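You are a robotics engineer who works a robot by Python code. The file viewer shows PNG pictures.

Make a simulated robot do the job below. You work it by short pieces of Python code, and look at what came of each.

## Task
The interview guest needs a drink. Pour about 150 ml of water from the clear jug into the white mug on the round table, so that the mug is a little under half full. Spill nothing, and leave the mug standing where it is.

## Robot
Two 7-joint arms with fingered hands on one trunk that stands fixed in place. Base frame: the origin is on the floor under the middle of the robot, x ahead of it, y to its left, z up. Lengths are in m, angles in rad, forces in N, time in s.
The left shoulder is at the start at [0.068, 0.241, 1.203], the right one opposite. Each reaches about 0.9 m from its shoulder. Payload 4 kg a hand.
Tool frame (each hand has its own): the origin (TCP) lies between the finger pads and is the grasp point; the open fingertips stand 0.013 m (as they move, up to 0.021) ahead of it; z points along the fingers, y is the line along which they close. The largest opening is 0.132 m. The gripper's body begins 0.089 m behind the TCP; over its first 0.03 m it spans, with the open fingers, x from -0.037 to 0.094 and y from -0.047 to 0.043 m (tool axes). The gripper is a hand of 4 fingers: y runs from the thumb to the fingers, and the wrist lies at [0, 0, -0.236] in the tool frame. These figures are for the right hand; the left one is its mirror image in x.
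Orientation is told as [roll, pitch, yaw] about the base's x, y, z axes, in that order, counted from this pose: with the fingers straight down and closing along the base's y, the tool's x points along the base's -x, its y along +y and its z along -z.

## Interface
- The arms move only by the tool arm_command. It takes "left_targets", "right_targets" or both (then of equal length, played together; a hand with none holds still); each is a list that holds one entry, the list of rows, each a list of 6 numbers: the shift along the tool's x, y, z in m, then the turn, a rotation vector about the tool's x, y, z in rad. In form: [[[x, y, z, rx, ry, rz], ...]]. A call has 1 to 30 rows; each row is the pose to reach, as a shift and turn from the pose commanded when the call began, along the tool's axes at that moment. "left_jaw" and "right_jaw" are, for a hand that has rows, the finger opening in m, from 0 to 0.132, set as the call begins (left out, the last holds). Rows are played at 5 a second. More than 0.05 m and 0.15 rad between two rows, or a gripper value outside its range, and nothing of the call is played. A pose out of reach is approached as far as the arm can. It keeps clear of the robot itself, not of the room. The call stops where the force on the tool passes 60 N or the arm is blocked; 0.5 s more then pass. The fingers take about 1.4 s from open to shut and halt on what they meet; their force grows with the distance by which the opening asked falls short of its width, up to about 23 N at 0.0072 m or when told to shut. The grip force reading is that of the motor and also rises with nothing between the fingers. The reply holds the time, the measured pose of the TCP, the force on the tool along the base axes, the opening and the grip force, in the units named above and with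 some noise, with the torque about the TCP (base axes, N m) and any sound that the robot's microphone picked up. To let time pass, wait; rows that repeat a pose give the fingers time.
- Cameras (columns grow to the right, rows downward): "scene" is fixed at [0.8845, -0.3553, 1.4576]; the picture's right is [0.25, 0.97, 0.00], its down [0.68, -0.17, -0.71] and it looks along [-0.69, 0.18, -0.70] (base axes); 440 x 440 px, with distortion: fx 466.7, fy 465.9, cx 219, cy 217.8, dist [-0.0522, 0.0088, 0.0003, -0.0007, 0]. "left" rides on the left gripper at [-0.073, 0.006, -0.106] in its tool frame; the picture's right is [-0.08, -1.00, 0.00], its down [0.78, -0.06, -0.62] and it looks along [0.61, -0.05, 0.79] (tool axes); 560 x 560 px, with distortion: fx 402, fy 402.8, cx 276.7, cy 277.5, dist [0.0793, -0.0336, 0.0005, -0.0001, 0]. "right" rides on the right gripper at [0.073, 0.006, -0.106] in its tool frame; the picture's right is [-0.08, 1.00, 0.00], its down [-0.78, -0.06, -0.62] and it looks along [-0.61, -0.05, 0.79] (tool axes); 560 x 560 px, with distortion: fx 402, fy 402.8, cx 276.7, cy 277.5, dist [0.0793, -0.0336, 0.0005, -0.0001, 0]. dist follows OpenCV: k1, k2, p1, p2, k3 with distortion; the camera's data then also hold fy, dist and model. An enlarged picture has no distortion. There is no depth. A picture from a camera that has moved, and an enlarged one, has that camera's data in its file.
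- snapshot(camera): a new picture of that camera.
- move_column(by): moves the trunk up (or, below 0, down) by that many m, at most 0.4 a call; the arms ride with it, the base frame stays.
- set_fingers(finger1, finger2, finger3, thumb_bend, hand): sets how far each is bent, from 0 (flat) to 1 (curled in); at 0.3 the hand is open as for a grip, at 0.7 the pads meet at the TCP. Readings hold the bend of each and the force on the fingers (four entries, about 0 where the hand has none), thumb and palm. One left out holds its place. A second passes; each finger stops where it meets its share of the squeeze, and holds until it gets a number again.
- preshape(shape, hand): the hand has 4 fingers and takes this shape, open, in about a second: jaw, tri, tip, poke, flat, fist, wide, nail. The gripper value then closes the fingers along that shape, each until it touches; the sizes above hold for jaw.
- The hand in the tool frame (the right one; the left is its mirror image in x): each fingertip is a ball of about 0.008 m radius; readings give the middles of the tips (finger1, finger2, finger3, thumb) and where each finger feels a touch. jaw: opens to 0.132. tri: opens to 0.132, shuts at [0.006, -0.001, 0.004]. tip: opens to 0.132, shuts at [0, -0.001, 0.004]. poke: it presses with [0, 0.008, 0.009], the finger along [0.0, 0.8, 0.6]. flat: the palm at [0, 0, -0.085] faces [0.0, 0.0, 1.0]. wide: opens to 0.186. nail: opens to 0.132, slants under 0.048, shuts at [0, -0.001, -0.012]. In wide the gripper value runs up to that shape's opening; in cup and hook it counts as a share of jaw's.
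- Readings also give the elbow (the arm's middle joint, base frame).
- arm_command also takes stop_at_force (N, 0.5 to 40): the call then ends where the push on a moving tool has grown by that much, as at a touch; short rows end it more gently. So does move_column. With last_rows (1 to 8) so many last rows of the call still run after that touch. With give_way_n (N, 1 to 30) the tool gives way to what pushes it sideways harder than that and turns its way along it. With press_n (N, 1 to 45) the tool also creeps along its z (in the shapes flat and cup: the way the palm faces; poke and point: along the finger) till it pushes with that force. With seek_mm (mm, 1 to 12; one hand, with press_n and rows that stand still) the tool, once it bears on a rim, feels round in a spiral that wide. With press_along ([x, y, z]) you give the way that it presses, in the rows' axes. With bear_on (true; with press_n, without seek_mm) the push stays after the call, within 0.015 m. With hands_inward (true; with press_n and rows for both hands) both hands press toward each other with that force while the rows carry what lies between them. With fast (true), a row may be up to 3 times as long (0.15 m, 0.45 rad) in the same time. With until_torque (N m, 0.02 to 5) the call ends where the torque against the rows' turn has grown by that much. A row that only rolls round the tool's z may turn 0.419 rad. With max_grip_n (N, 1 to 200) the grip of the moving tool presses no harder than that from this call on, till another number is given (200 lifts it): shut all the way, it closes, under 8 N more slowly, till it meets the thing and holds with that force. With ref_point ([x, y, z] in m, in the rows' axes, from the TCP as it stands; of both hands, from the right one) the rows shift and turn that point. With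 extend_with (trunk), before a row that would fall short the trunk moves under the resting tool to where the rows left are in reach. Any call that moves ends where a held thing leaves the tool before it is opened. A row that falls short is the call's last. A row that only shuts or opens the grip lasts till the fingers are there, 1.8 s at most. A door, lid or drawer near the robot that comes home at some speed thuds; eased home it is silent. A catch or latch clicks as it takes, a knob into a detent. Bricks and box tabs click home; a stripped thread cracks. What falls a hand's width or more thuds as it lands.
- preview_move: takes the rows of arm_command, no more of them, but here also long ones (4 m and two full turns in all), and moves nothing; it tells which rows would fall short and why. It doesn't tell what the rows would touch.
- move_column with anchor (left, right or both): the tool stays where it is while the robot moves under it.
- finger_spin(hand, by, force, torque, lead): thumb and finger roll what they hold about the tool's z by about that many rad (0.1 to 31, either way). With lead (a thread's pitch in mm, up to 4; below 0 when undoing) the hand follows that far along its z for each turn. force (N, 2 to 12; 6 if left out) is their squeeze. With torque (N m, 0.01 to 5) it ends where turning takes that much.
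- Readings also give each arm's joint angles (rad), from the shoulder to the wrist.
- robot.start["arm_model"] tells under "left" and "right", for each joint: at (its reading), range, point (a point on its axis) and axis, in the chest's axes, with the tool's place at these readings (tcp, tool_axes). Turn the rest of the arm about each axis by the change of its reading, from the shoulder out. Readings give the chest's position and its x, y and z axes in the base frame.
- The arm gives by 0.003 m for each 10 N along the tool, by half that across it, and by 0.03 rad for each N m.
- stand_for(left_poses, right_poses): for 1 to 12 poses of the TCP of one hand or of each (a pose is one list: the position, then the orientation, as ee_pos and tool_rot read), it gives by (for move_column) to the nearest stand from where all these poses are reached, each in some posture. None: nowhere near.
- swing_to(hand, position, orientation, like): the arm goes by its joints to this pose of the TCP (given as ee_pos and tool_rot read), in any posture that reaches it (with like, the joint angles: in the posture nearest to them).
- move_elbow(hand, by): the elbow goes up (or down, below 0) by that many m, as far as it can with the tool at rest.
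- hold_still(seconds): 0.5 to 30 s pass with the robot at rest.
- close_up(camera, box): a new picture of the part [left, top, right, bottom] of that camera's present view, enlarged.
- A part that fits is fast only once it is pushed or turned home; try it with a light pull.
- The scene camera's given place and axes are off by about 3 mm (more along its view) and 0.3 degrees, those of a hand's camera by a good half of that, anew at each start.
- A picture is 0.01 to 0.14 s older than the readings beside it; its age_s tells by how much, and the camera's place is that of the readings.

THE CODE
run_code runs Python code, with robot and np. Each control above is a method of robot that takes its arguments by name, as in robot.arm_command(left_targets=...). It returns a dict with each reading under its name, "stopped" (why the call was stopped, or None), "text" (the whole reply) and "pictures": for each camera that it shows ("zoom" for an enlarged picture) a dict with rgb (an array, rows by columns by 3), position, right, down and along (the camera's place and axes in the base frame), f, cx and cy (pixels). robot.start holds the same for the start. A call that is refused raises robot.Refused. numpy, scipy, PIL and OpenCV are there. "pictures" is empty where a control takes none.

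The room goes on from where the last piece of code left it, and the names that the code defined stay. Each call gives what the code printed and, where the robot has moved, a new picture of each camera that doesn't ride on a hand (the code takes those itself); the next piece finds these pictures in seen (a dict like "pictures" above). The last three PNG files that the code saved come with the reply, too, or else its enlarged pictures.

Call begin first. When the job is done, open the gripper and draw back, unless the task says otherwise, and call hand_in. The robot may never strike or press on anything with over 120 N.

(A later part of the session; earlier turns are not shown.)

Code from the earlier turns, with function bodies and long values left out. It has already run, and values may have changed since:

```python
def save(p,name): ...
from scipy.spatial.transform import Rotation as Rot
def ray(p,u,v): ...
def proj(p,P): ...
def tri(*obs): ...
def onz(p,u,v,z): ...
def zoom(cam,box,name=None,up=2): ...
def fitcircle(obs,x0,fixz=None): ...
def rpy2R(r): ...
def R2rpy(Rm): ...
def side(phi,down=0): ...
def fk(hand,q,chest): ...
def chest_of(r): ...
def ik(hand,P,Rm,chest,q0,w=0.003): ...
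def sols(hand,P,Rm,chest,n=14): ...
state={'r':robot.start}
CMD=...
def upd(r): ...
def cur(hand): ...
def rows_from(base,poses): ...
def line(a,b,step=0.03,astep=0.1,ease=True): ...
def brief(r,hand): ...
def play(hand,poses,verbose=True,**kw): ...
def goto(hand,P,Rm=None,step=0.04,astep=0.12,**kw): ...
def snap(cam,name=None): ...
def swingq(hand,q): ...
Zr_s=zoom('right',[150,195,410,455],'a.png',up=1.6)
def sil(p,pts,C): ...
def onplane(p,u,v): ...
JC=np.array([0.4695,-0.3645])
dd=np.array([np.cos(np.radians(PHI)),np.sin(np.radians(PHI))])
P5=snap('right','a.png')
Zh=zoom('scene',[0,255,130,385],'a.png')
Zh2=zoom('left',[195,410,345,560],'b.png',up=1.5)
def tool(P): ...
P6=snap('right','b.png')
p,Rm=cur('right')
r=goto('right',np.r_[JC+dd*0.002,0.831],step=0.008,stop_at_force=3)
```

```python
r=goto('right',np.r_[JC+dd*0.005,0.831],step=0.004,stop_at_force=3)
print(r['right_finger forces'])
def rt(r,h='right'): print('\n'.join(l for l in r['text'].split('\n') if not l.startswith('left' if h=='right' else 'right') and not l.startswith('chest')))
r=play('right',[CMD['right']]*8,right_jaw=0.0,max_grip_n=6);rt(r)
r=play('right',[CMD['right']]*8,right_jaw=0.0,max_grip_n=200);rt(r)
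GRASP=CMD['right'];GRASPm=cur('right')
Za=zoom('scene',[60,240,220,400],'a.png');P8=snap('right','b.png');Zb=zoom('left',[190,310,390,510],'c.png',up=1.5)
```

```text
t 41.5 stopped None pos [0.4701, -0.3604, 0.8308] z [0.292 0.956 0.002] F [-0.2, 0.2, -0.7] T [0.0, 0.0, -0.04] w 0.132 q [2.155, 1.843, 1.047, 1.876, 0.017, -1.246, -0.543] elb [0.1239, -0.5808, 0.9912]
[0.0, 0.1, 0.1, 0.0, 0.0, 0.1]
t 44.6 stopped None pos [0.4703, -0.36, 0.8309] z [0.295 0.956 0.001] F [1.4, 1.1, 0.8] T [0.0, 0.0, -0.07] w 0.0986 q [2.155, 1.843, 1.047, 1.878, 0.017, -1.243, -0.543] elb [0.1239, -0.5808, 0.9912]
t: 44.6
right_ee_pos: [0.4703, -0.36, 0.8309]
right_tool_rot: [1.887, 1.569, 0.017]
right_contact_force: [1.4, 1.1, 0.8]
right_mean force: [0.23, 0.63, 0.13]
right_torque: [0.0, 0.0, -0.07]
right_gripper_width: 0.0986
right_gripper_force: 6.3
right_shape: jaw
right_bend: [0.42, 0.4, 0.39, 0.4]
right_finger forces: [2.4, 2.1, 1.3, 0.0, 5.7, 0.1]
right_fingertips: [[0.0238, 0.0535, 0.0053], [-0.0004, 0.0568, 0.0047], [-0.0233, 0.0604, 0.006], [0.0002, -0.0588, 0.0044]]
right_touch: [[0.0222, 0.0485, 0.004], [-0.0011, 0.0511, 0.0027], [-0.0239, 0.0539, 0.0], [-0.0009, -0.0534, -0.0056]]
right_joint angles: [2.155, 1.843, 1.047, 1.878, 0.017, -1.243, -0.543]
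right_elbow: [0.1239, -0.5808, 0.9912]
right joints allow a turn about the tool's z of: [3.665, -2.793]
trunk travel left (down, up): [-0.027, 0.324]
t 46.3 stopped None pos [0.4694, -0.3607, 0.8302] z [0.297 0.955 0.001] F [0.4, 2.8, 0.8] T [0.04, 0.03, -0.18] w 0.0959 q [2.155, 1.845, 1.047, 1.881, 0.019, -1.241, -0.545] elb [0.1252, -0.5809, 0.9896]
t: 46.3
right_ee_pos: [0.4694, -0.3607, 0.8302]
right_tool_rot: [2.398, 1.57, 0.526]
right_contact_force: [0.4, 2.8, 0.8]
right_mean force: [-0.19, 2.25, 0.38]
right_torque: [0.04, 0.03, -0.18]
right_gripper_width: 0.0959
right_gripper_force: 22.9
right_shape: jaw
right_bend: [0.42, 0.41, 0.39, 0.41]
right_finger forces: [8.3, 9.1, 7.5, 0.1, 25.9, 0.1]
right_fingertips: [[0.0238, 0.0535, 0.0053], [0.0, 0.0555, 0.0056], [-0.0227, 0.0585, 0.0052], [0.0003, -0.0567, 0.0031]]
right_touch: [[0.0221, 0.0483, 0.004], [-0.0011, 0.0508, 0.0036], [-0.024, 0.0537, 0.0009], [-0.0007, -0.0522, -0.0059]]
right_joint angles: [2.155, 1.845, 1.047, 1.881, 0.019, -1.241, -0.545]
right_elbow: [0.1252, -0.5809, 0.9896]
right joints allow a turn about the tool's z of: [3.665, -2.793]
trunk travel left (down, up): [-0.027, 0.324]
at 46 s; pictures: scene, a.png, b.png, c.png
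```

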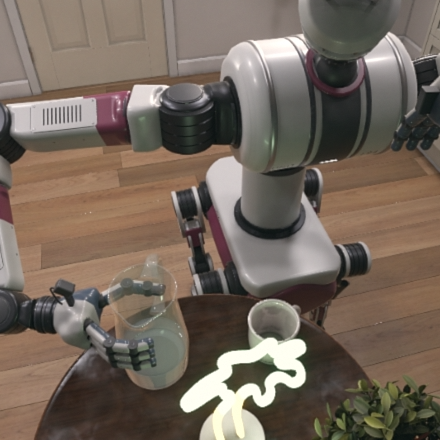

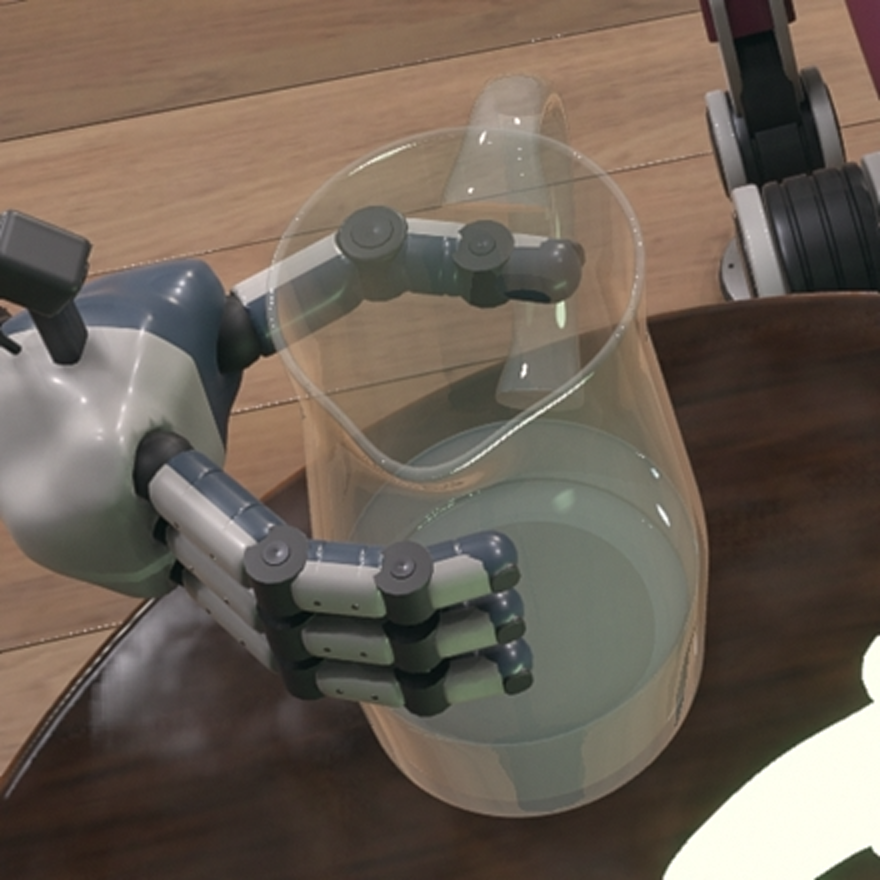

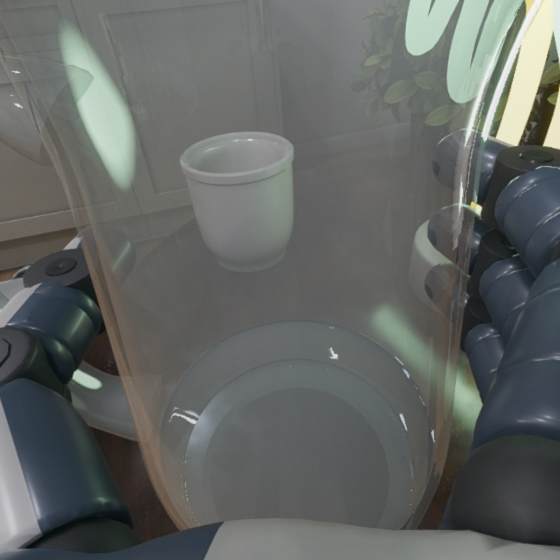

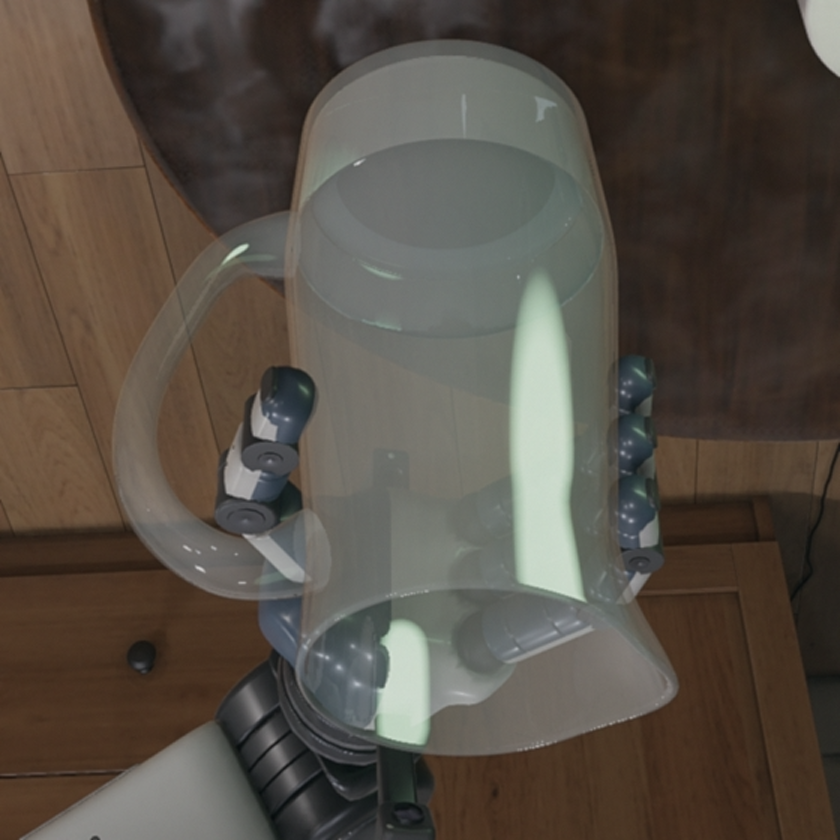

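```python
r=goto('right',GRASP[0]+[0,0,0.02],step=0.004)
r=upd(robot.hold_still(seconds=6));rt(r)
P9=snap('right','b.png');Za=zoom('scene',[60,240,220,400],'a.png');Zb=zoom('left',[190,310,390,510],'c.png',up=1.5)
```

```text
t 48.1 stopped None pos [0.4703, -0.3617, 0.8513] z [0.293 0.956 0.003] F [0.8, 0.5, -12.4] T [0.05, -0.11, 0.01] w 0.0955 q [2.164, 1.876, 1.103, 1.909, 0.0, -1.243, -0.476] elb [0.1185, -0.5763, 0.9871]
t: 54.1
right_ee_pos: [0.4717, -0.3606, 0.8508]
right_tool_rot: [-0.354, 1.569, -2.223]
right_contact_force: [-0.3, 0.4, -11.8]
right_mean force: [0.07, 0.08, -12.3]
right_torque: [0.04, -0.11, -0.01]
right_gripper_width: 0.0955
right_gripper_force: 23.2
right_shape: jaw
right_bend: [0.42, 0.41, 0.39, 0.41]
right_finger forces: [8.2, 9.0, 7.5, 0.0, 24.1, 0.0]
right_fingertips: [[0.0238, 0.0535, 0.0053], [0.0, 0.0555, 0.0056], [-0.0227, 0.0585, 0.0052], [0.0003, -0.0567, 0.0031]]
right_touch: [[0.0221, 0.0488, 0.0034], [-0.0002, 0.0511, 0.0034], [-0.0243, 0.0539, 0.0006], [-0.0007, -0.0519, -0.0067]]
right_joint angles: [2.162, 1.874, 1.108, 1.909, -0.003, -1.239, -0.468]
right_elbow: [0.1185, -0.5763, 0.9871]
trunk travel left (down, up): [-0.027, 0.324]
at 54 s; pictures: scene, b.png, a.png, c.png
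```

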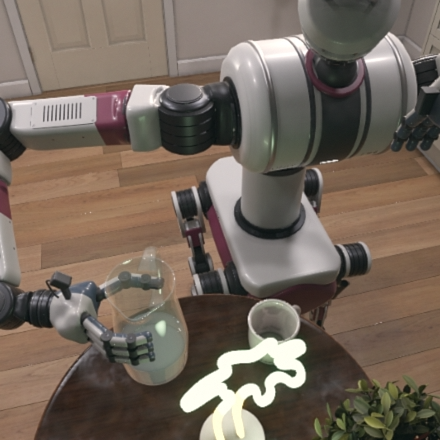

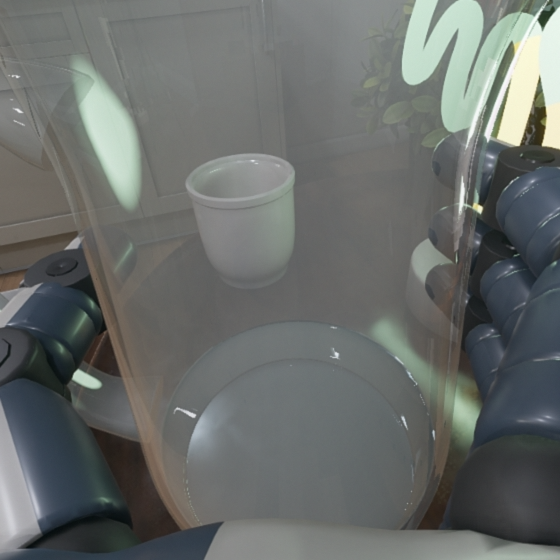

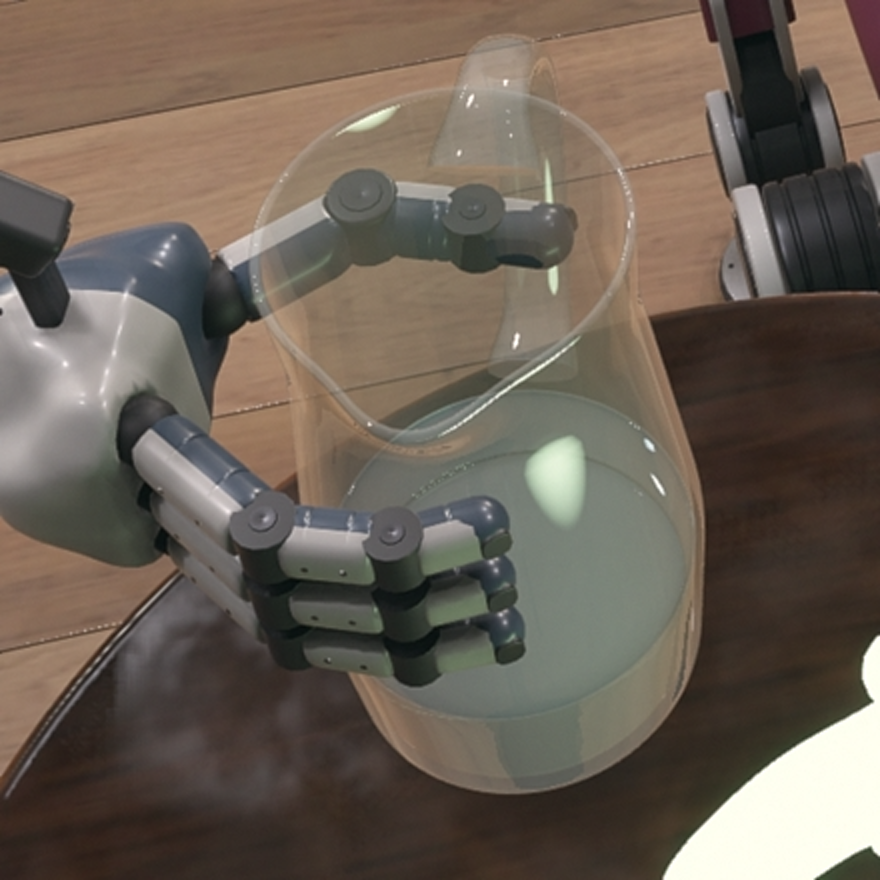

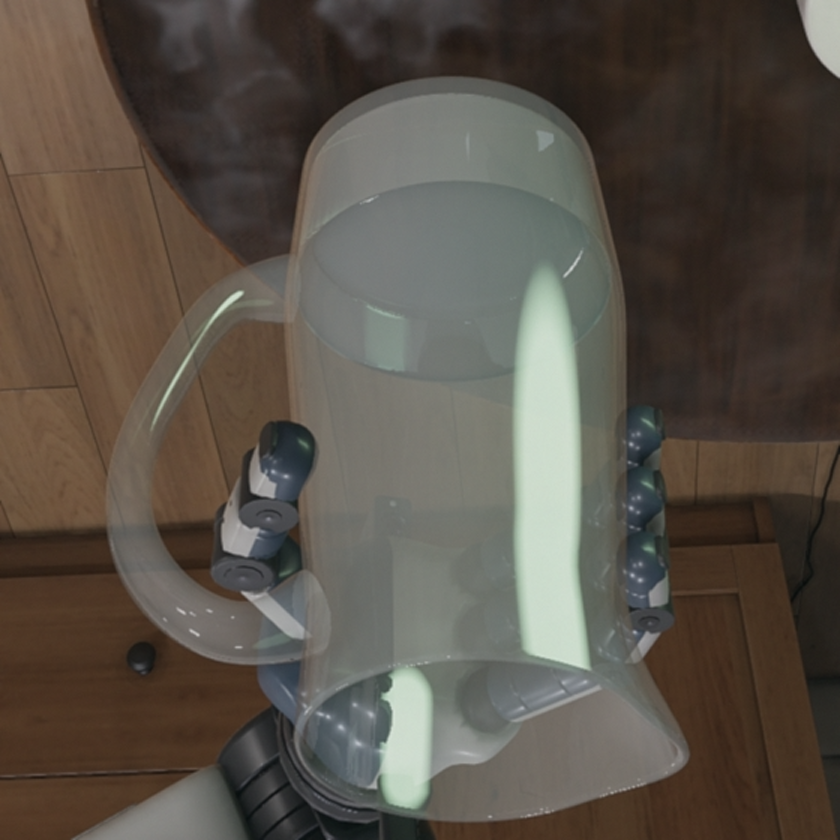

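```python
H=np.array([0,.02,.055,.09,.12,.148,.172,.185,.211]);RO=np.array([.053,.057,.059,.0573,.054,.051,.0488,.048,.051])
g=np.mgrid[-.06:.06:.0015,-.06:.06:.0015,.00675:.211:.0015].reshape(3,-1).T
g=g[np.hypot(g[:,0],g[:,1])<np.interp(g[:,2],H,RO)-.003];dv=.0015**3*1e6
print('V0',(g[:,2]<.052).sum()*dv,'cap',len(g)*dv)
def vkeep(th,lip):
    th=np.radians(th);up=np.array([-np.sin(th),0,np.cos(th)])
    return (g@up<np.array([lip[0],0,lip[1]])@up).sum()*dv
for th in range(60,96,2): print(th,round(vkeep(th,(.060,.21))),round(vkeep(th,(.048,.211))),round(vkeep(th,(.0455,.178))))
```

```text
V0 429.83662499999997 cap 1696.480875
60 882 1060 826
62 804 995 766
64 722 923 705
66 639 844 643
68 557 761 581
70 478 679 522
72 402 597 462
74 328 517 405
76 262 438 349
78 197 365 297
80 141 294 246
82 91 227 198
84 49 166 153
86 18 110 112
88 1 63 75
90 0 30 41
92 0 3 19
94 0 0 5
at 54 s; pictures: none, as the robot has not moved
```

```python
r=goto('right',[0.455,-0.355,0.93],step=0.012)
r=upd(robot.move_column(by=0.17,anchor='both'));print(r['text'])
print(CMD['right'][0],cur('right')[0])
P10=snap('right','a.png');PL=snap('left','b.png')
```

```text
t 56.6 stopped None pos [0.4563, -0.3563, 0.9301] z [ 0.294  0.956 -0.001] F [0.2, 0.8, -11.3] T [0.02, -0.09, -0.03] w 0.0955 q [2.178, 2.007, 1.339, 2.04, -0.038, -1.237, -0.208] elb [0.0778, -0.5671, 0.9958]
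t: 60.5
left_ee_pos: [0.479, 0.0495, 1.0488]
left_tool_rot: [0.002, 0.0, 1.399]
left_contact_force: [0.5, -0.3, -0.2]
left_torque: [0.01, -0.03, -0.02]
left_gripper_width: 0.1319
left_gripper_force: 0.1
left_shape: jaw
left_bend: [0.3, 0.3, 0.3, 0.3]
left_finger forces: [0.1, 0.0, 0.1, 0.0, 0.0, 0.0]
left_fingertips: [[-0.0229, 0.074, 0.0044], [-0.0003, 0.0738, 0.0052], [0.0224, 0.0744, 0.0046], [-0.0005, -0.0763, 0.0051]]
left_joint angles: [2.255, 0.361, 1.168, 1.806, 2.075, 1.302, 1.093]
left_elbow: [0.3594, 0.3389, 1.3542]
right_ee_pos: [0.4567, -0.3565, 0.9298]
right_tool_rot: [-0.896, 1.567, -2.764]
right_contact_force: [0.2, -0.2, -12.9]
right_torque: [0.04, -0.16, -0.01]
right_gripper_width: 0.0954
right_gripper_force: 22.9
right_shape: jaw
right_bend: [0.42, 0.41, 0.39, 0.41]
right_finger forces: [8.2, 9.0, 7.4, 0.0, 23.6, 0.1]
right_fingertips: [[0.0238, 0.0535, 0.0053], [0.0, 0.0555, 0.0056], [-0.0227, 0.0585, 0.0052], [0.0003, -0.0563, 0.004]]
right_touch: [[0.0224, 0.0494, 0.0038], [-0.0011, 0.0515, 0.0027], [-0.0233, 0.0551, -0.0007], [-0.0009, -0.0511, -0.0064]]
right_joint angles: [1.696, 1.361, 0.717, 1.499, 0.382, -1.306, -0.866]
right_elbow: [0.1686, -0.5758, 1.162]
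trunk travel left (down, up): [-0.197, 0.154]
chest position: [0.058, -0.0006, 1.1857]
chest axes: [[0.9946, 0.0001, -0.1037], [0.0, 1.0, 0.0005], [0.1037, -0.0005, 0.9946]]
[ 0.455 -0.355  0.93 ] [ 0.457 -0.356  0.93 ]
at 60 s; pictures: scene, a.png, b.png
```

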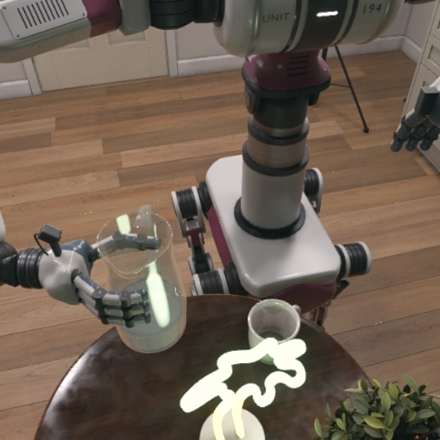

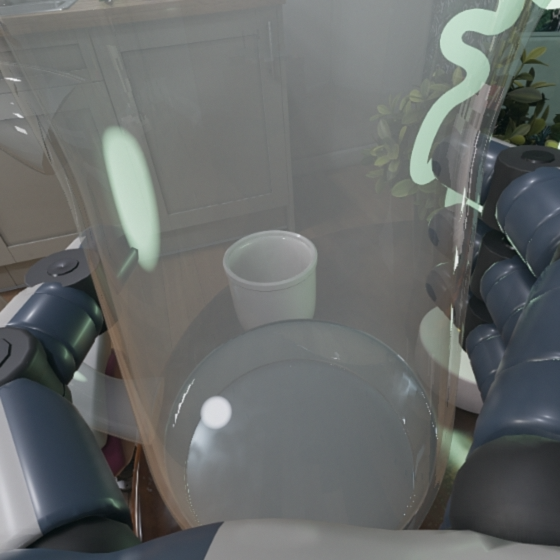

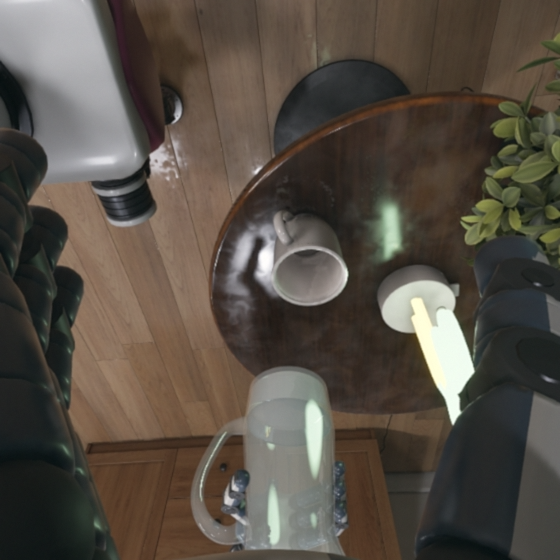

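```python
LIP=np.array([0.0795,0.063,-0.005]);MC=np.array([0.495,-0.1625]);RIMZ=0.797
def pour(th,phi,back,hgt,lat=0.):
    Rm=side(phi)@Rot.from_rotvec([0,0,np.radians(th)]).as_matrix()
    y=side(phi)[:,1];z=side(phi)[:,2]
    lip=np.r_[MC,RIMZ+hgt]-y*back+z*lat
    return lip-Rm@LIP,Rm
# points of jug and hand in the tool frame
pts=[]
for h in np.linspace(0,.211,30):
    rr=np.interp(h,H,RO)
    for a in np.linspace(0,2*np.pi,36): pts.append([h-0.1305,rr*np.cos(a),-0.004+rr*np.sin(a)])
for x in np.linspace(-.035,.035,8):
    for (y,z) in [(.062,.013),(.07,0),(.074,-.015),(.076,-.03),(.076,-.045),(.06,-.07),(.047,-.09),(.047,-.13)]: pts.append([x,y,z])
pts.append(LIP);pts=np.array(pts)
def clear(pose):
    P=pose[0]+pts@pose[1].T
    dr=np.maximum(np.hypot(*(P[:,:2]-MC).T)-0.044,0);dz=np.maximum(P[:,2]-RIMZ,0)
    return np.hypot(dr,dz).min().round(3),P[:,2].min().round(3)
KEY=[(0,0.06,0.235),(20,0.045,0.175),(40,0.03,0.11),(55,0.02,0.062),(65,0.014,0.04),(72,0.012,0.032),(80,0.012,0.028)]
chn=chest_of(state['r'])
for phi in (73,83):
    q=np.array(state['r']['right_joint angles'])
    for th,b,h in KEY:
        ps=pour(th,phi,b,h);q,e=ik('right',*ps,chn,q)
        print(phi,th,ps[0],clear(ps),q,round(e,4),fk('right',q,chn)[2][3])
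```

```text
73 0 [ 0.379 -0.122  0.953] (np.float64(0.036), np.float64(0.822)) [ 1.545  1.302  0.841  2.236  0.723 -0.618 -1.405] 0.0001 [ 0.187 -0.567  1.149]
73 20 [ 0.371 -0.119  0.919] (np.float64(0.065), np.float64(0.778)) [ 1.488  1.225  0.784  2.173  0.801 -0.693 -1.195] 0.0 [ 0.208 -0.557  1.137]
73 40 [ 0.373 -0.12   0.887] (np.float64(0.049), np.float64(0.753)) [ 1.45   1.135  0.733  2.08   0.862 -0.783 -0.926] 0.0 [ 0.232 -0.544  1.125]
73 55 [ 0.381 -0.122  0.865] (np.float64(0.027), np.float64(0.747)) [ 1.436  1.065  0.696  1.997  0.9   -0.854 -0.688] 0.0 [ 0.251 -0.532  1.117]
73 65 [ 0.389 -0.125  0.86 ] (np.float64(0.013), np.float64(0.757)) [ 1.457  1.034  0.666  1.963  0.919 -0.886 -0.508] 0.0 [ 0.26  -0.527  1.119]
73 72 [ 0.394 -0.126  0.864] (np.float64(0.011), np.float64(0.774)) [ 1.49   1.027  0.641  1.96   0.93  -0.895 -0.377] 0.0 [ 0.263 -0.526  1.124]
73 80 [ 0.4   -0.128  0.873] (np.float64(0.014), np.float64(0.792)) [ 1.541  1.026  0.61   1.972  0.941 -0.898 -0.224] 0.0 [ 0.266 -0.526  1.133]
83 0 [ 0.374 -0.143  0.953] (np.float64(0.036), np.float64(0.822)) [ 1.673  1.285  0.758  2.114  0.42  -0.784 -1.078] 0.0001 [ 0.195 -0.565  1.161]
83 20 [ 0.365 -0.142  0.919] (np.float64(0.065), np.float64(0.778)) [ 1.616  1.21   0.697  2.056  0.508 -0.834 -0.882] 0.0 [ 0.216 -0.556  1.152]
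83 40 [ 0.367 -0.142  0.887] (np.float64(0.049), np.float64(0.753)) [ 1.565  1.114  0.649  1.965  0.598 -0.905 -0.648] 0.0 [ 0.242 -0.542  1.141]
83 55 [ 0.375 -0.143  0.865] (np.float64(0.027), np.float64(0.747)) [ 1.536  1.036  0.617  1.883  0.662 -0.968 -0.441] 0.0 [ 0.263 -0.528  1.132]
83 65 [ 0.384 -0.144  0.86 ] (np.float64(0.013), np.float64(0.757)) [ 1.549  0.997  0.589  1.847  0.697 -1.001 -0.277] 0.0 [ 0.273 -0.521  1.133]
83 72 [ 0.389 -0.144  0.864] (np.float64(0.011), np.float64(0.774)) [ 1.58   0.983  0.562  1.843  0.716 -1.013 -0.153] 0.0 [ 0.278 -0.518  1.138]
83 80 [ 0.395 -0.145  0.873] (np.float64(0.014), np.float64(0.792)) [ 1.629  0.974  0.526  1.853  0.736 -1.02  -0.007] 0.0 [ 0.282 -0.517  1.148]
at 60 s; pictures: none, as the robot has not moved
```

```python
PHP=83
r=goto('right',[0.435,-0.33,0.955],step=0.012)
r=goto('right',*pour(0,PHP,0.06,0.235),step=0.015,astep=0.03)
def weigh(s):
    r=upd(robot.hold_still(seconds=s));return r['right_mean force'],r['right_torque']
for i in range(3): print(weigh(8))
rt(state['r'])
P11=snap('right','a.png');PL=snap('left','b.png')
```

```text
t 62.0 stopped None pos [0.436, -0.3308, 0.9524] z [ 0.291  0.957 -0.001] F [0.2, 0.4, -12.3] T [0.06, -0.13, 0.02] w 0.0954 q [1.791, 1.478, 0.723, 1.682, 0.283, -1.182, -0.799] elb [0.1331, -0.5801, 1.1702]
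t 66.3 stopped None pos [0.3764, -0.1436, 0.9531] z [0.125 0.992 0.004] F [-0.3, 0.4, -12.0] T [0.04, -0.07, 0.0] w 0.0953 q [1.681, 1.279, 0.749, 2.108, 0.435, -0.792, -1.086] elb [0.1964, -0.564, 1.1615]
([-0.09, -0.01, -12.21], [0.06, -0.09, 0.0])
([-0.06, 0.01, -12.26], [0.03, -0.12, -0.06])
([0.0, 0.0, -12.27], [0.05, -0.11, -0.02])
t: 90.3
right_ee_pos: [0.3764, -0.1436, 0.9531]
right_tool_rot: [-2.653, 1.564, 1.934]
right_contact_force: [-0.1, -0.1, -12.5]
right_mean force: [0.0, 0.0, -12.27]
right_torque: [0.05, -0.11, -0.02]
right_gripper_width: 0.0954
right_gripper_force: 23.5
right_shape: jaw
right_bend: [0.42, 0.41, 0.39, 0.41]
right_finger forces: [8.5, 9.1, 6.9, 0.1, 23.7, 0.0]
right_fingertips: [[0.0238, 0.0535, 0.0053], [0.0005, 0.0566, 0.0052], [-0.0227, 0.0585, 0.0052], [0.0003, -0.0563, 0.004]]
right_touch: [[0.0223, 0.0495, 0.0036], [-0.0008, 0.052, 0.0025], [-0.0239, 0.055, -0.0002], [-0.001, -0.0509, -0.0077]]
right_joint angles: [1.681, 1.279, 0.747, 2.108, 0.435, -0.792, -1.086]
right_elbow: [0.1964, -0.564, 1.1615]
trunk travel left (down, up): [-0.197, 0.154]
at 90 s; pictures: scene, a.png, b.png
```

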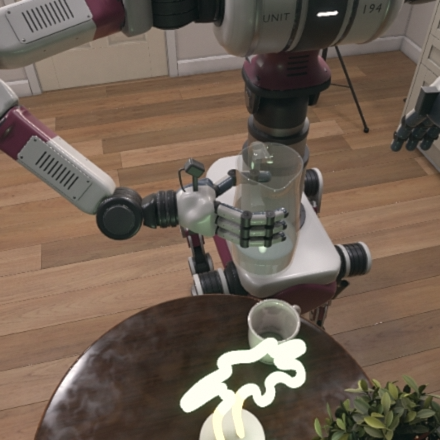

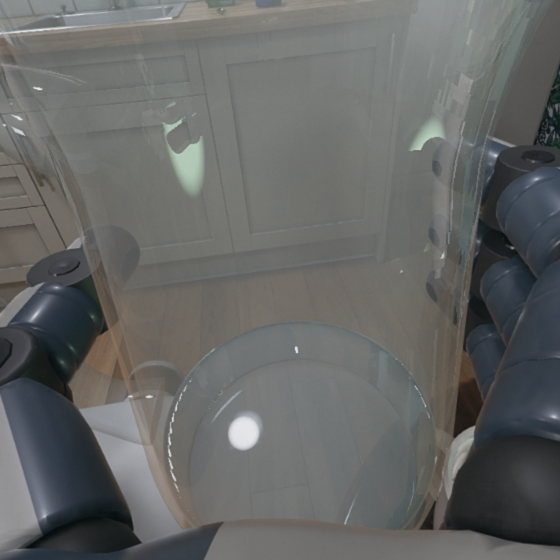

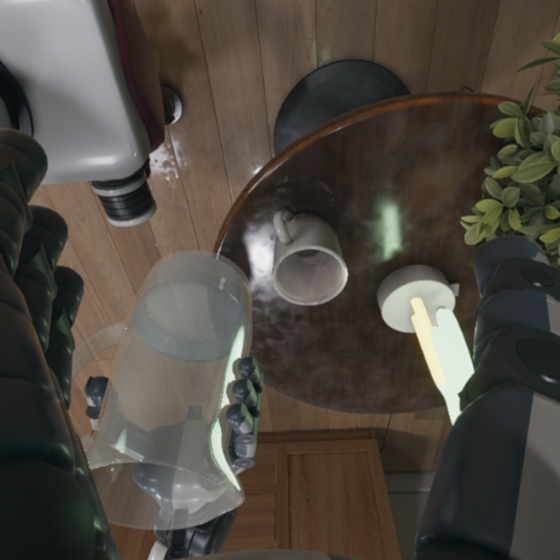

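```python
W0=12.26
KA=np.array(KEY,float)
def keypose(th,db=0,dh=0,lat=0): return pour(th,PHP,np.interp(th,KA[:,0],KA[:,1])+db,np.interp(th,KA[:,0],KA[:,2])+dh,lat)
s=np.linspace(0,1,31)[1:];s=s*s*(3-2*s)
r=play('right',[keypose(50*x,dh=0.01*x) for x in s]);TH=50
print(weigh(4));rt(state['r'])
P12=snap('right','a.png');Zl=zoom('left',[100,180,400,480],'b.png',up=1.5);Zs=zoom('scene',[190,190,350,350],'c.png')
p,Rm=cur('right');print(proj(Zl,p+Rm@LIP),proj(Zs,p+Rm@LIP))
```

```text
t 96.6 stopped None pos [0.3718, -0.1424, 0.8826] z [ 0.117  0.993 -0.002] F [1.0, -0.4, -12.3] T [-0.01, -0.54, 0.0] w 0.0972 q [1.593, 1.073, 0.6, 1.937, 0.639, -0.937, -0.497] elb [0.257, -0.5345, 1.1429]
([-0.06, 0.2, -12.26], [-0.01, -0.56, 0.03])
t: 100.6
right_ee_pos: [0.3718, -0.1424, 0.8827]
right_tool_rot: [-1.568, 0.702, 3.024]
right_contact_force: [0.4, -0.5, -12.3]
right_mean force: [-0.06, 0.2, -12.26]
right_torque: [-0.01, -0.56, 0.03]
right_gripper_width: 0.0972
right_gripper_force: 22.7
right_shape: jaw
right_bend: [0.41, 0.4, 0.38, 0.41]
right_finger forces: [9.7, 11.4, 9.2, 0.0, 19.8, 0.0]
right_fingertips: [[0.0223, 0.0564, 0.0047], [0.0, 0.057, 0.0053], [-0.0232, 0.0616, 0.0041], [0.0002, -0.0531, 0.0037]]
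right_touch: [[0.0217, 0.0511, 0.0029], [-0.0005, 0.0536, 0.0025], [-0.0239, 0.058, -0.0015], [-0.0016, -0.0494, -0.0061]]
right_joint angles: [1.593, 1.073, 0.6, 1.937, 0.639, -0.937, -0.499]
right_elbow: [0.257, -0.5345, 1.1429]
trunk travel left (down, up): [-0.197, 0.154]
[[532.05  436.153]] [[469.857 471.418]]
at 101 s; pictures: scene, a.png, b.png, c.png
```

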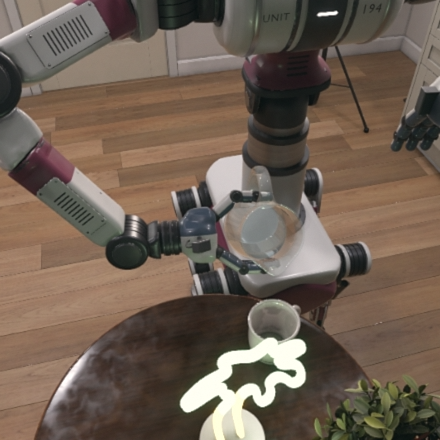

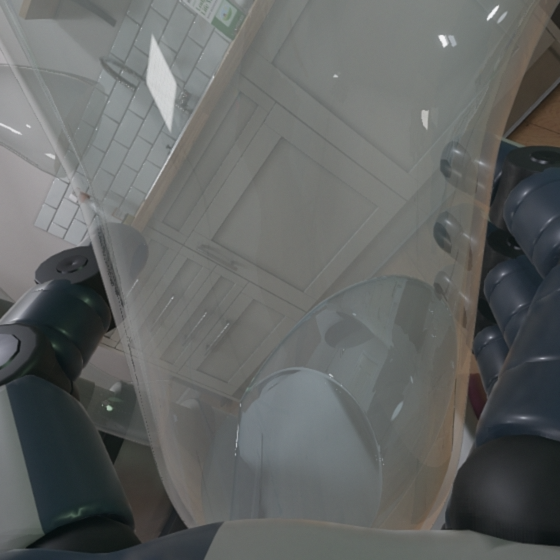

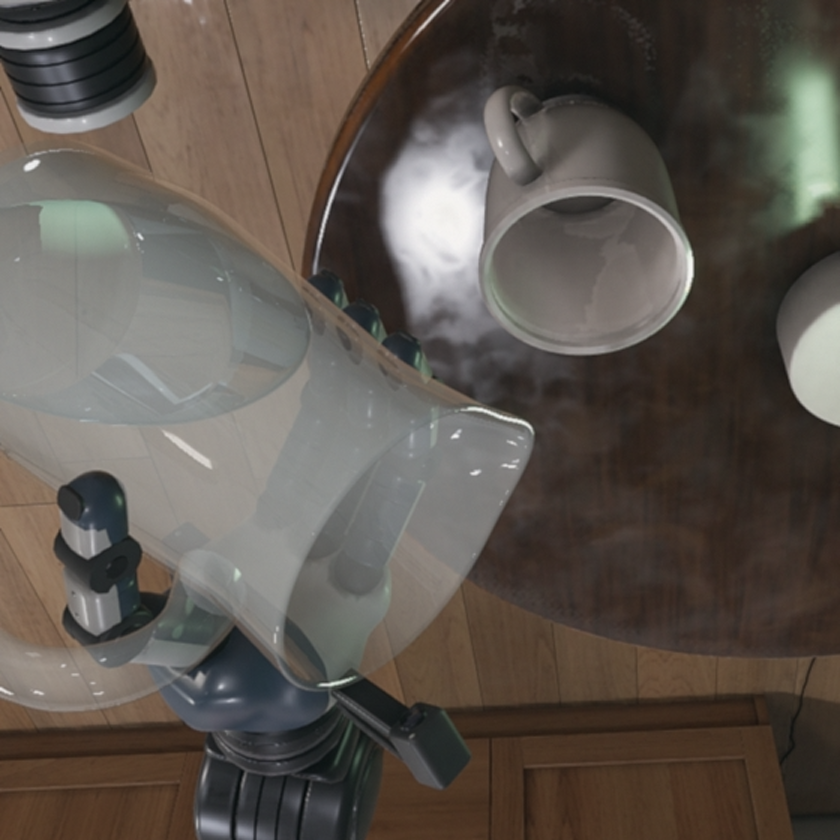

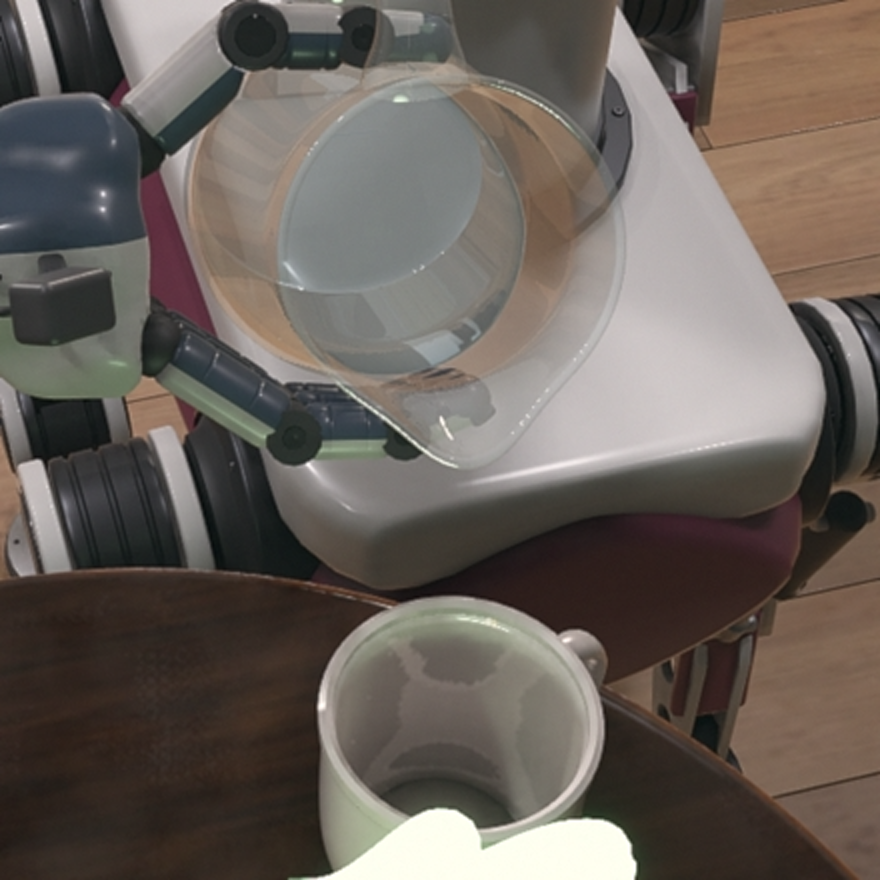

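```python
print('lip',tri((Zl,532,431),(Zs,465,466)),p+Rm@LIP)
s=np.linspace(0,1,21)[1:];s=s*s*(3-2*s)
r=play('right',[keypose(50+16*x,dh=0.01-0.007*x) for x in s]);TH=66
print(weigh(4));rt(state['r'])
P13=snap('right','a.png');Zl=zoom('left',[140,170,380,410],'b.png',up=1.5);Zs=zoom('scene',[200,210,340,350],'c.png')
p,Rm=cur('right');print(p+Rm@LIP,proj(Zl,p+Rm@LIP),proj(Zs,p+Rm@LIP))
```

```text
lip (array([ 0.471, -0.159,  0.885]), [0.0016, 0.0016]) [ 0.472 -0.159  0.886]
t 105.0 stopped None pos [0.3852, -0.1437, 0.8631] z [0.125 0.992 0.001] F [-0.4, -0.5, -12.6] T [0.04, -0.65, 0.0] w 0.0971 q [1.569, 0.99, 0.569, 1.848, 0.71, -1.011, -0.262] elb [0.2738, -0.5179, 1.1356]
([0.07, -0.08, -12.24], [0.04, -0.62, 0.02])
t: 109.0
right_ee_pos: [0.3852, -0.144, 0.8631]
right_tool_rot: [-1.574, 0.416, 3.017]
right_contact_force: [0.9, 0.0, -12.8]
right_mean force: [0.07, -0.08, -12.24]
right_torque: [0.04, -0.62, 0.02]
right_gripper_width: 0.0967
right_gripper_force: 23.2
right_shape: jaw
right_bend: [0.41, 0.4, 0.38, 0.41]
right_finger forces: [10.7, 10.1, 11.4, 0.1, 19.6, 0.0]
right_fingertips: [[0.0223, 0.0564, 0.0047], [0.0, 0.057, 0.0053], [-0.0232, 0.0616, 0.0041], [0.0002, -0.0531, 0.0037]]
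right_touch: [[0.022, 0.0511, 0.0031], [-0.001, 0.0546, 0.0018], [-0.0241, 0.0569, -0.004], [-0.0011, -0.0479, -0.0057]]
right_joint angles: [1.571, 0.991, 0.567, 1.848, 0.71, -1.011, -0.262]
right_elbow: [0.2738, -0.5179, 1.1356]
trunk travel left (down, up): [-0.197, 0.154]
[ 0.482 -0.161  0.838] [[556.119 460.34 ]] [[465.696 561.763]]
at 109 s; pictures: scene, a.png, b.png, c.png
```

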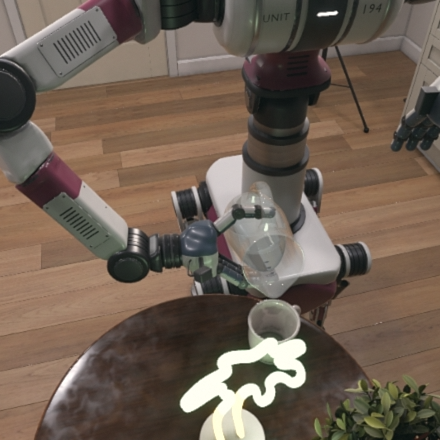

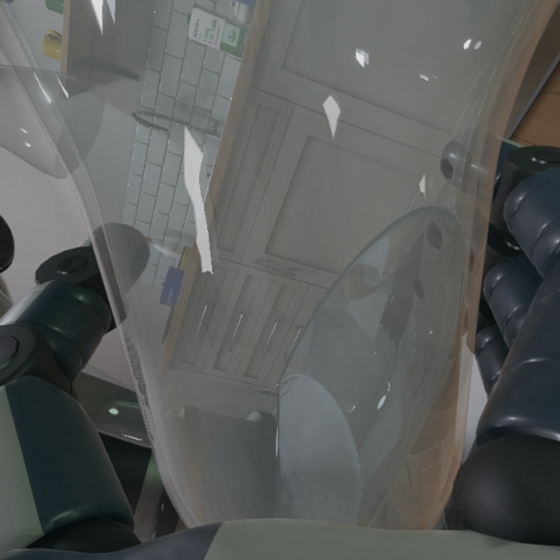

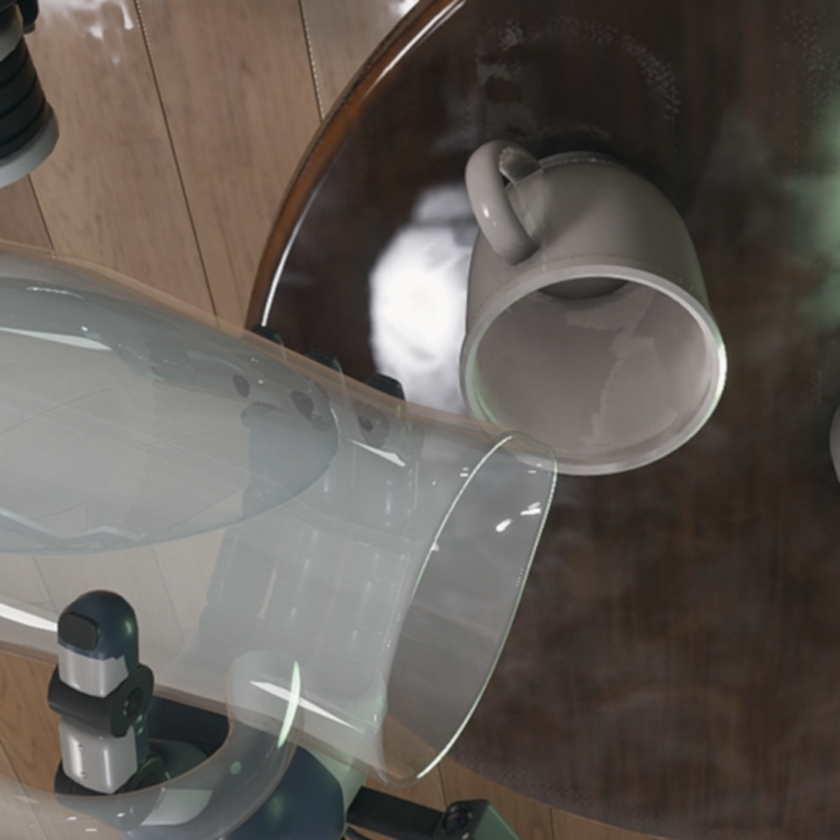

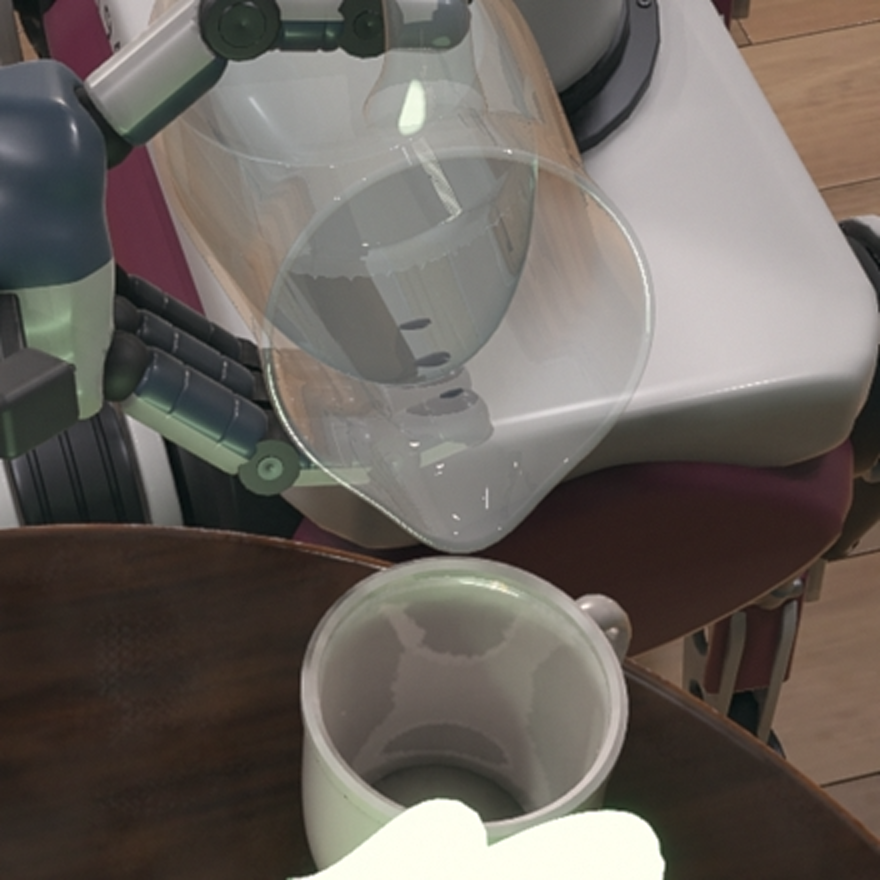

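```python
print('lip',tri((Zl,550,452),(Zs,460,550)))
def pp(th): return pour(th,PHP,0.008,np.interp(th,[66,72,80],[0.040,0.031,0.027]))
def tilt(th,n=4):
    global TH
    a=CMD['right'];b=pp(th)
    rv=Rot.from_matrix(b[1]@a[1].T).as_rotvec()
    ps=[(a[0]+(b[0]-a[0])*s,Rot.from_rotvec(rv*s).as_matrix()@a[1]) for s in np.linspace(0,1,n+1)[1:]]
    r=play('right',ps,verbose=False);TH=th;return r
def ml(s):
    r=upd(robot.hold_still(seconds=s));f=r['right_mean force']
    snd=[l for l in r['text'].split('\n') if 'sound' in l or 'hear' in l]
    print('t',r['t'],'th',TH,'meas %.1f'%np.degrees(np.arccos(cur('right')[1][2,0])),'ml %.0f'%((W0+f[2])/9.81*1000),f,snd)
    return (W0+f[2])/9.81*1000
for th in (68,70,71.5,73):
    tilt(th,5)
    if ml(3)>25: break
P14=snap('right','a.png');Zl=zoom('left',[190,190,370,370],'b.png',up=1.5);Zs=zoom('scene',[215,230,335,350],'c.png')
```

```text
lip (array([ 0.479, -0.16 ,  0.836]), [0.0017, 0.0017])
t 113.6 th 68 meas 67.9 ml -11 [0.12, 0.17, -12.37] []
t 118.3 th 70 meas 69.9 ml -18 [-0.18, -0.02, -12.44] []
t 122.9 th 71.5 meas 71.7 ml 3 [-0.09, -0.08, -12.23] []
t 127.5 th 73 meas 73.3 ml -1 [-0.07, 0.06, -12.27] []
at 128 s; pictures: scene, a.png, b.png, c.png
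```

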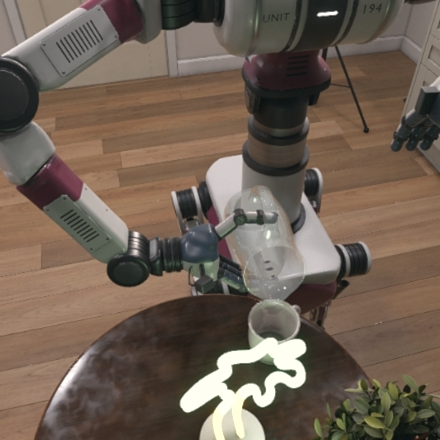

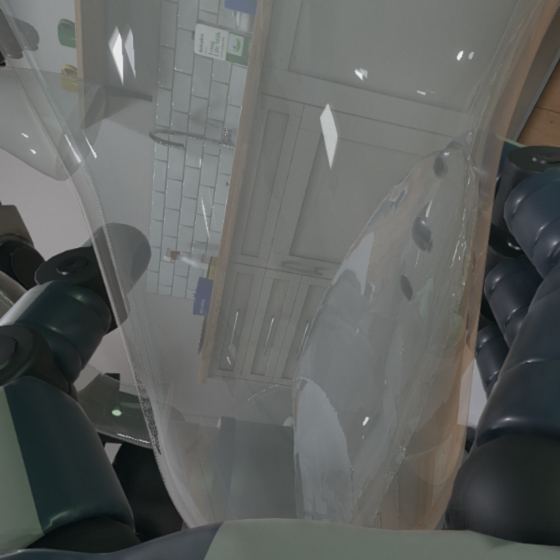

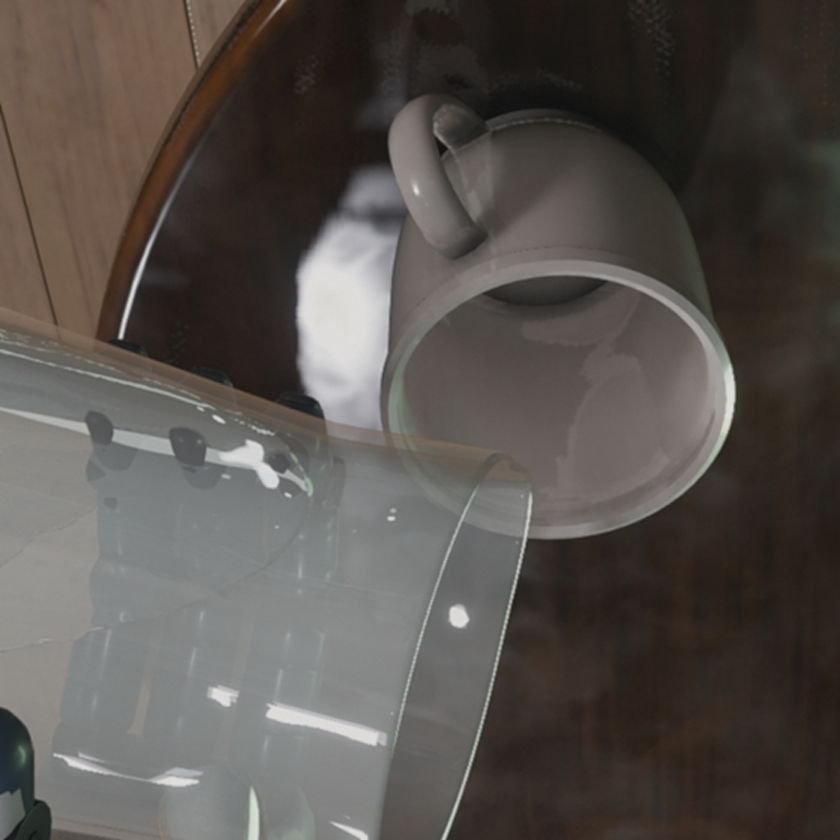

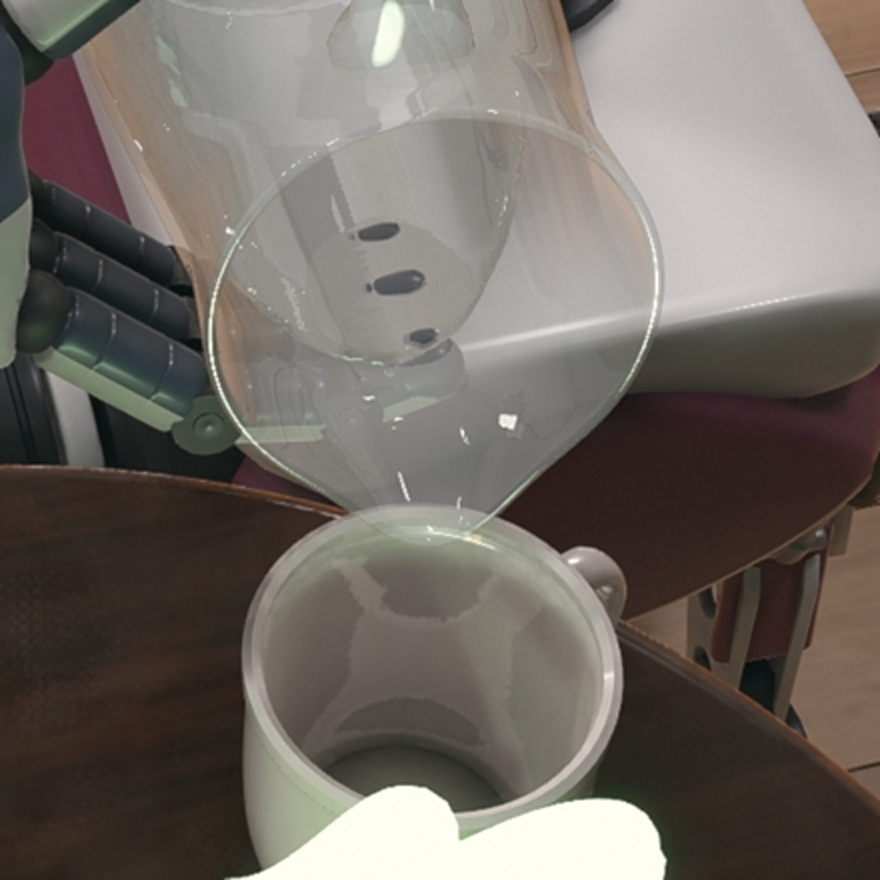

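```python
print('lip',tri((Zl,520,478),(Zs,428,541)))
for th in (74,75,76,77):
    tilt(th,3)
    if ml(3)>20: break
rt(state['r'])
P14=snap('right','a.png');Zl=zoom('left',[190,190,370,370],'b.png',up=1.5);Zs=zoom('scene',[215,230,335,350],'c.png')
```

```text
lip (array([ 0.484, -0.161,  0.825]), [0.0018, 0.0018])
t 131.7 th 74 meas 74.1 ml -7 [-0.01, 0.09, -12.33] []
t 135.8 th 75 meas 75.0 ml -5 [-0.05, -0.07, -12.31] []
t 140.2 th 76 meas 76.0 ml -1 [0.03, 0.11, -12.27] []
t 144.4 th 77 meas 77.0 ml 27 [0.04, 0.18, -12.0] []
t: 144.4
right_ee_pos: [0.3966, -0.1455, 0.8686]
right_tool_rot: [-1.571, 0.227, 3.014]
right_contact_force: [-0.1, 0.0, -11.7]
right_mean force: [0.04, 0.18, -12.0]
right_torque: [0.03, -0.62, 0.03]
right_gripper_width: 0.0968
right_gripper_force: 22.7
right_shape: jaw
right_bend: [0.41, 0.4, 0.37, 0.42]
right_finger forces: [9.5, 10.9, 11.2, 0.1, 18.6, 0.0]
right_fingertips: [[0.0223, 0.0564, 0.0047], [0.0, 0.057, 0.0053], [-0.0223, 0.0622, 0.0056], [-0.0003, -0.0518, 0.0038]]
right_touch: [[0.0225, 0.0516, 0.0036], [-0.001, 0.0547, 0.001], [-0.0242, 0.0587, -0.0041], [-0.0008, -0.0485, -0.0061]]
right_joint angles: [1.613, 0.962, 0.532, 1.831, 0.744, -1.035, -0.063]
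right_elbow: [0.2857, -0.5153, 1.1453]
trunk travel left (down, up): [-0.197, 0.154]
at 147 s; pictures: scene, a.png, b.png, c.png
```

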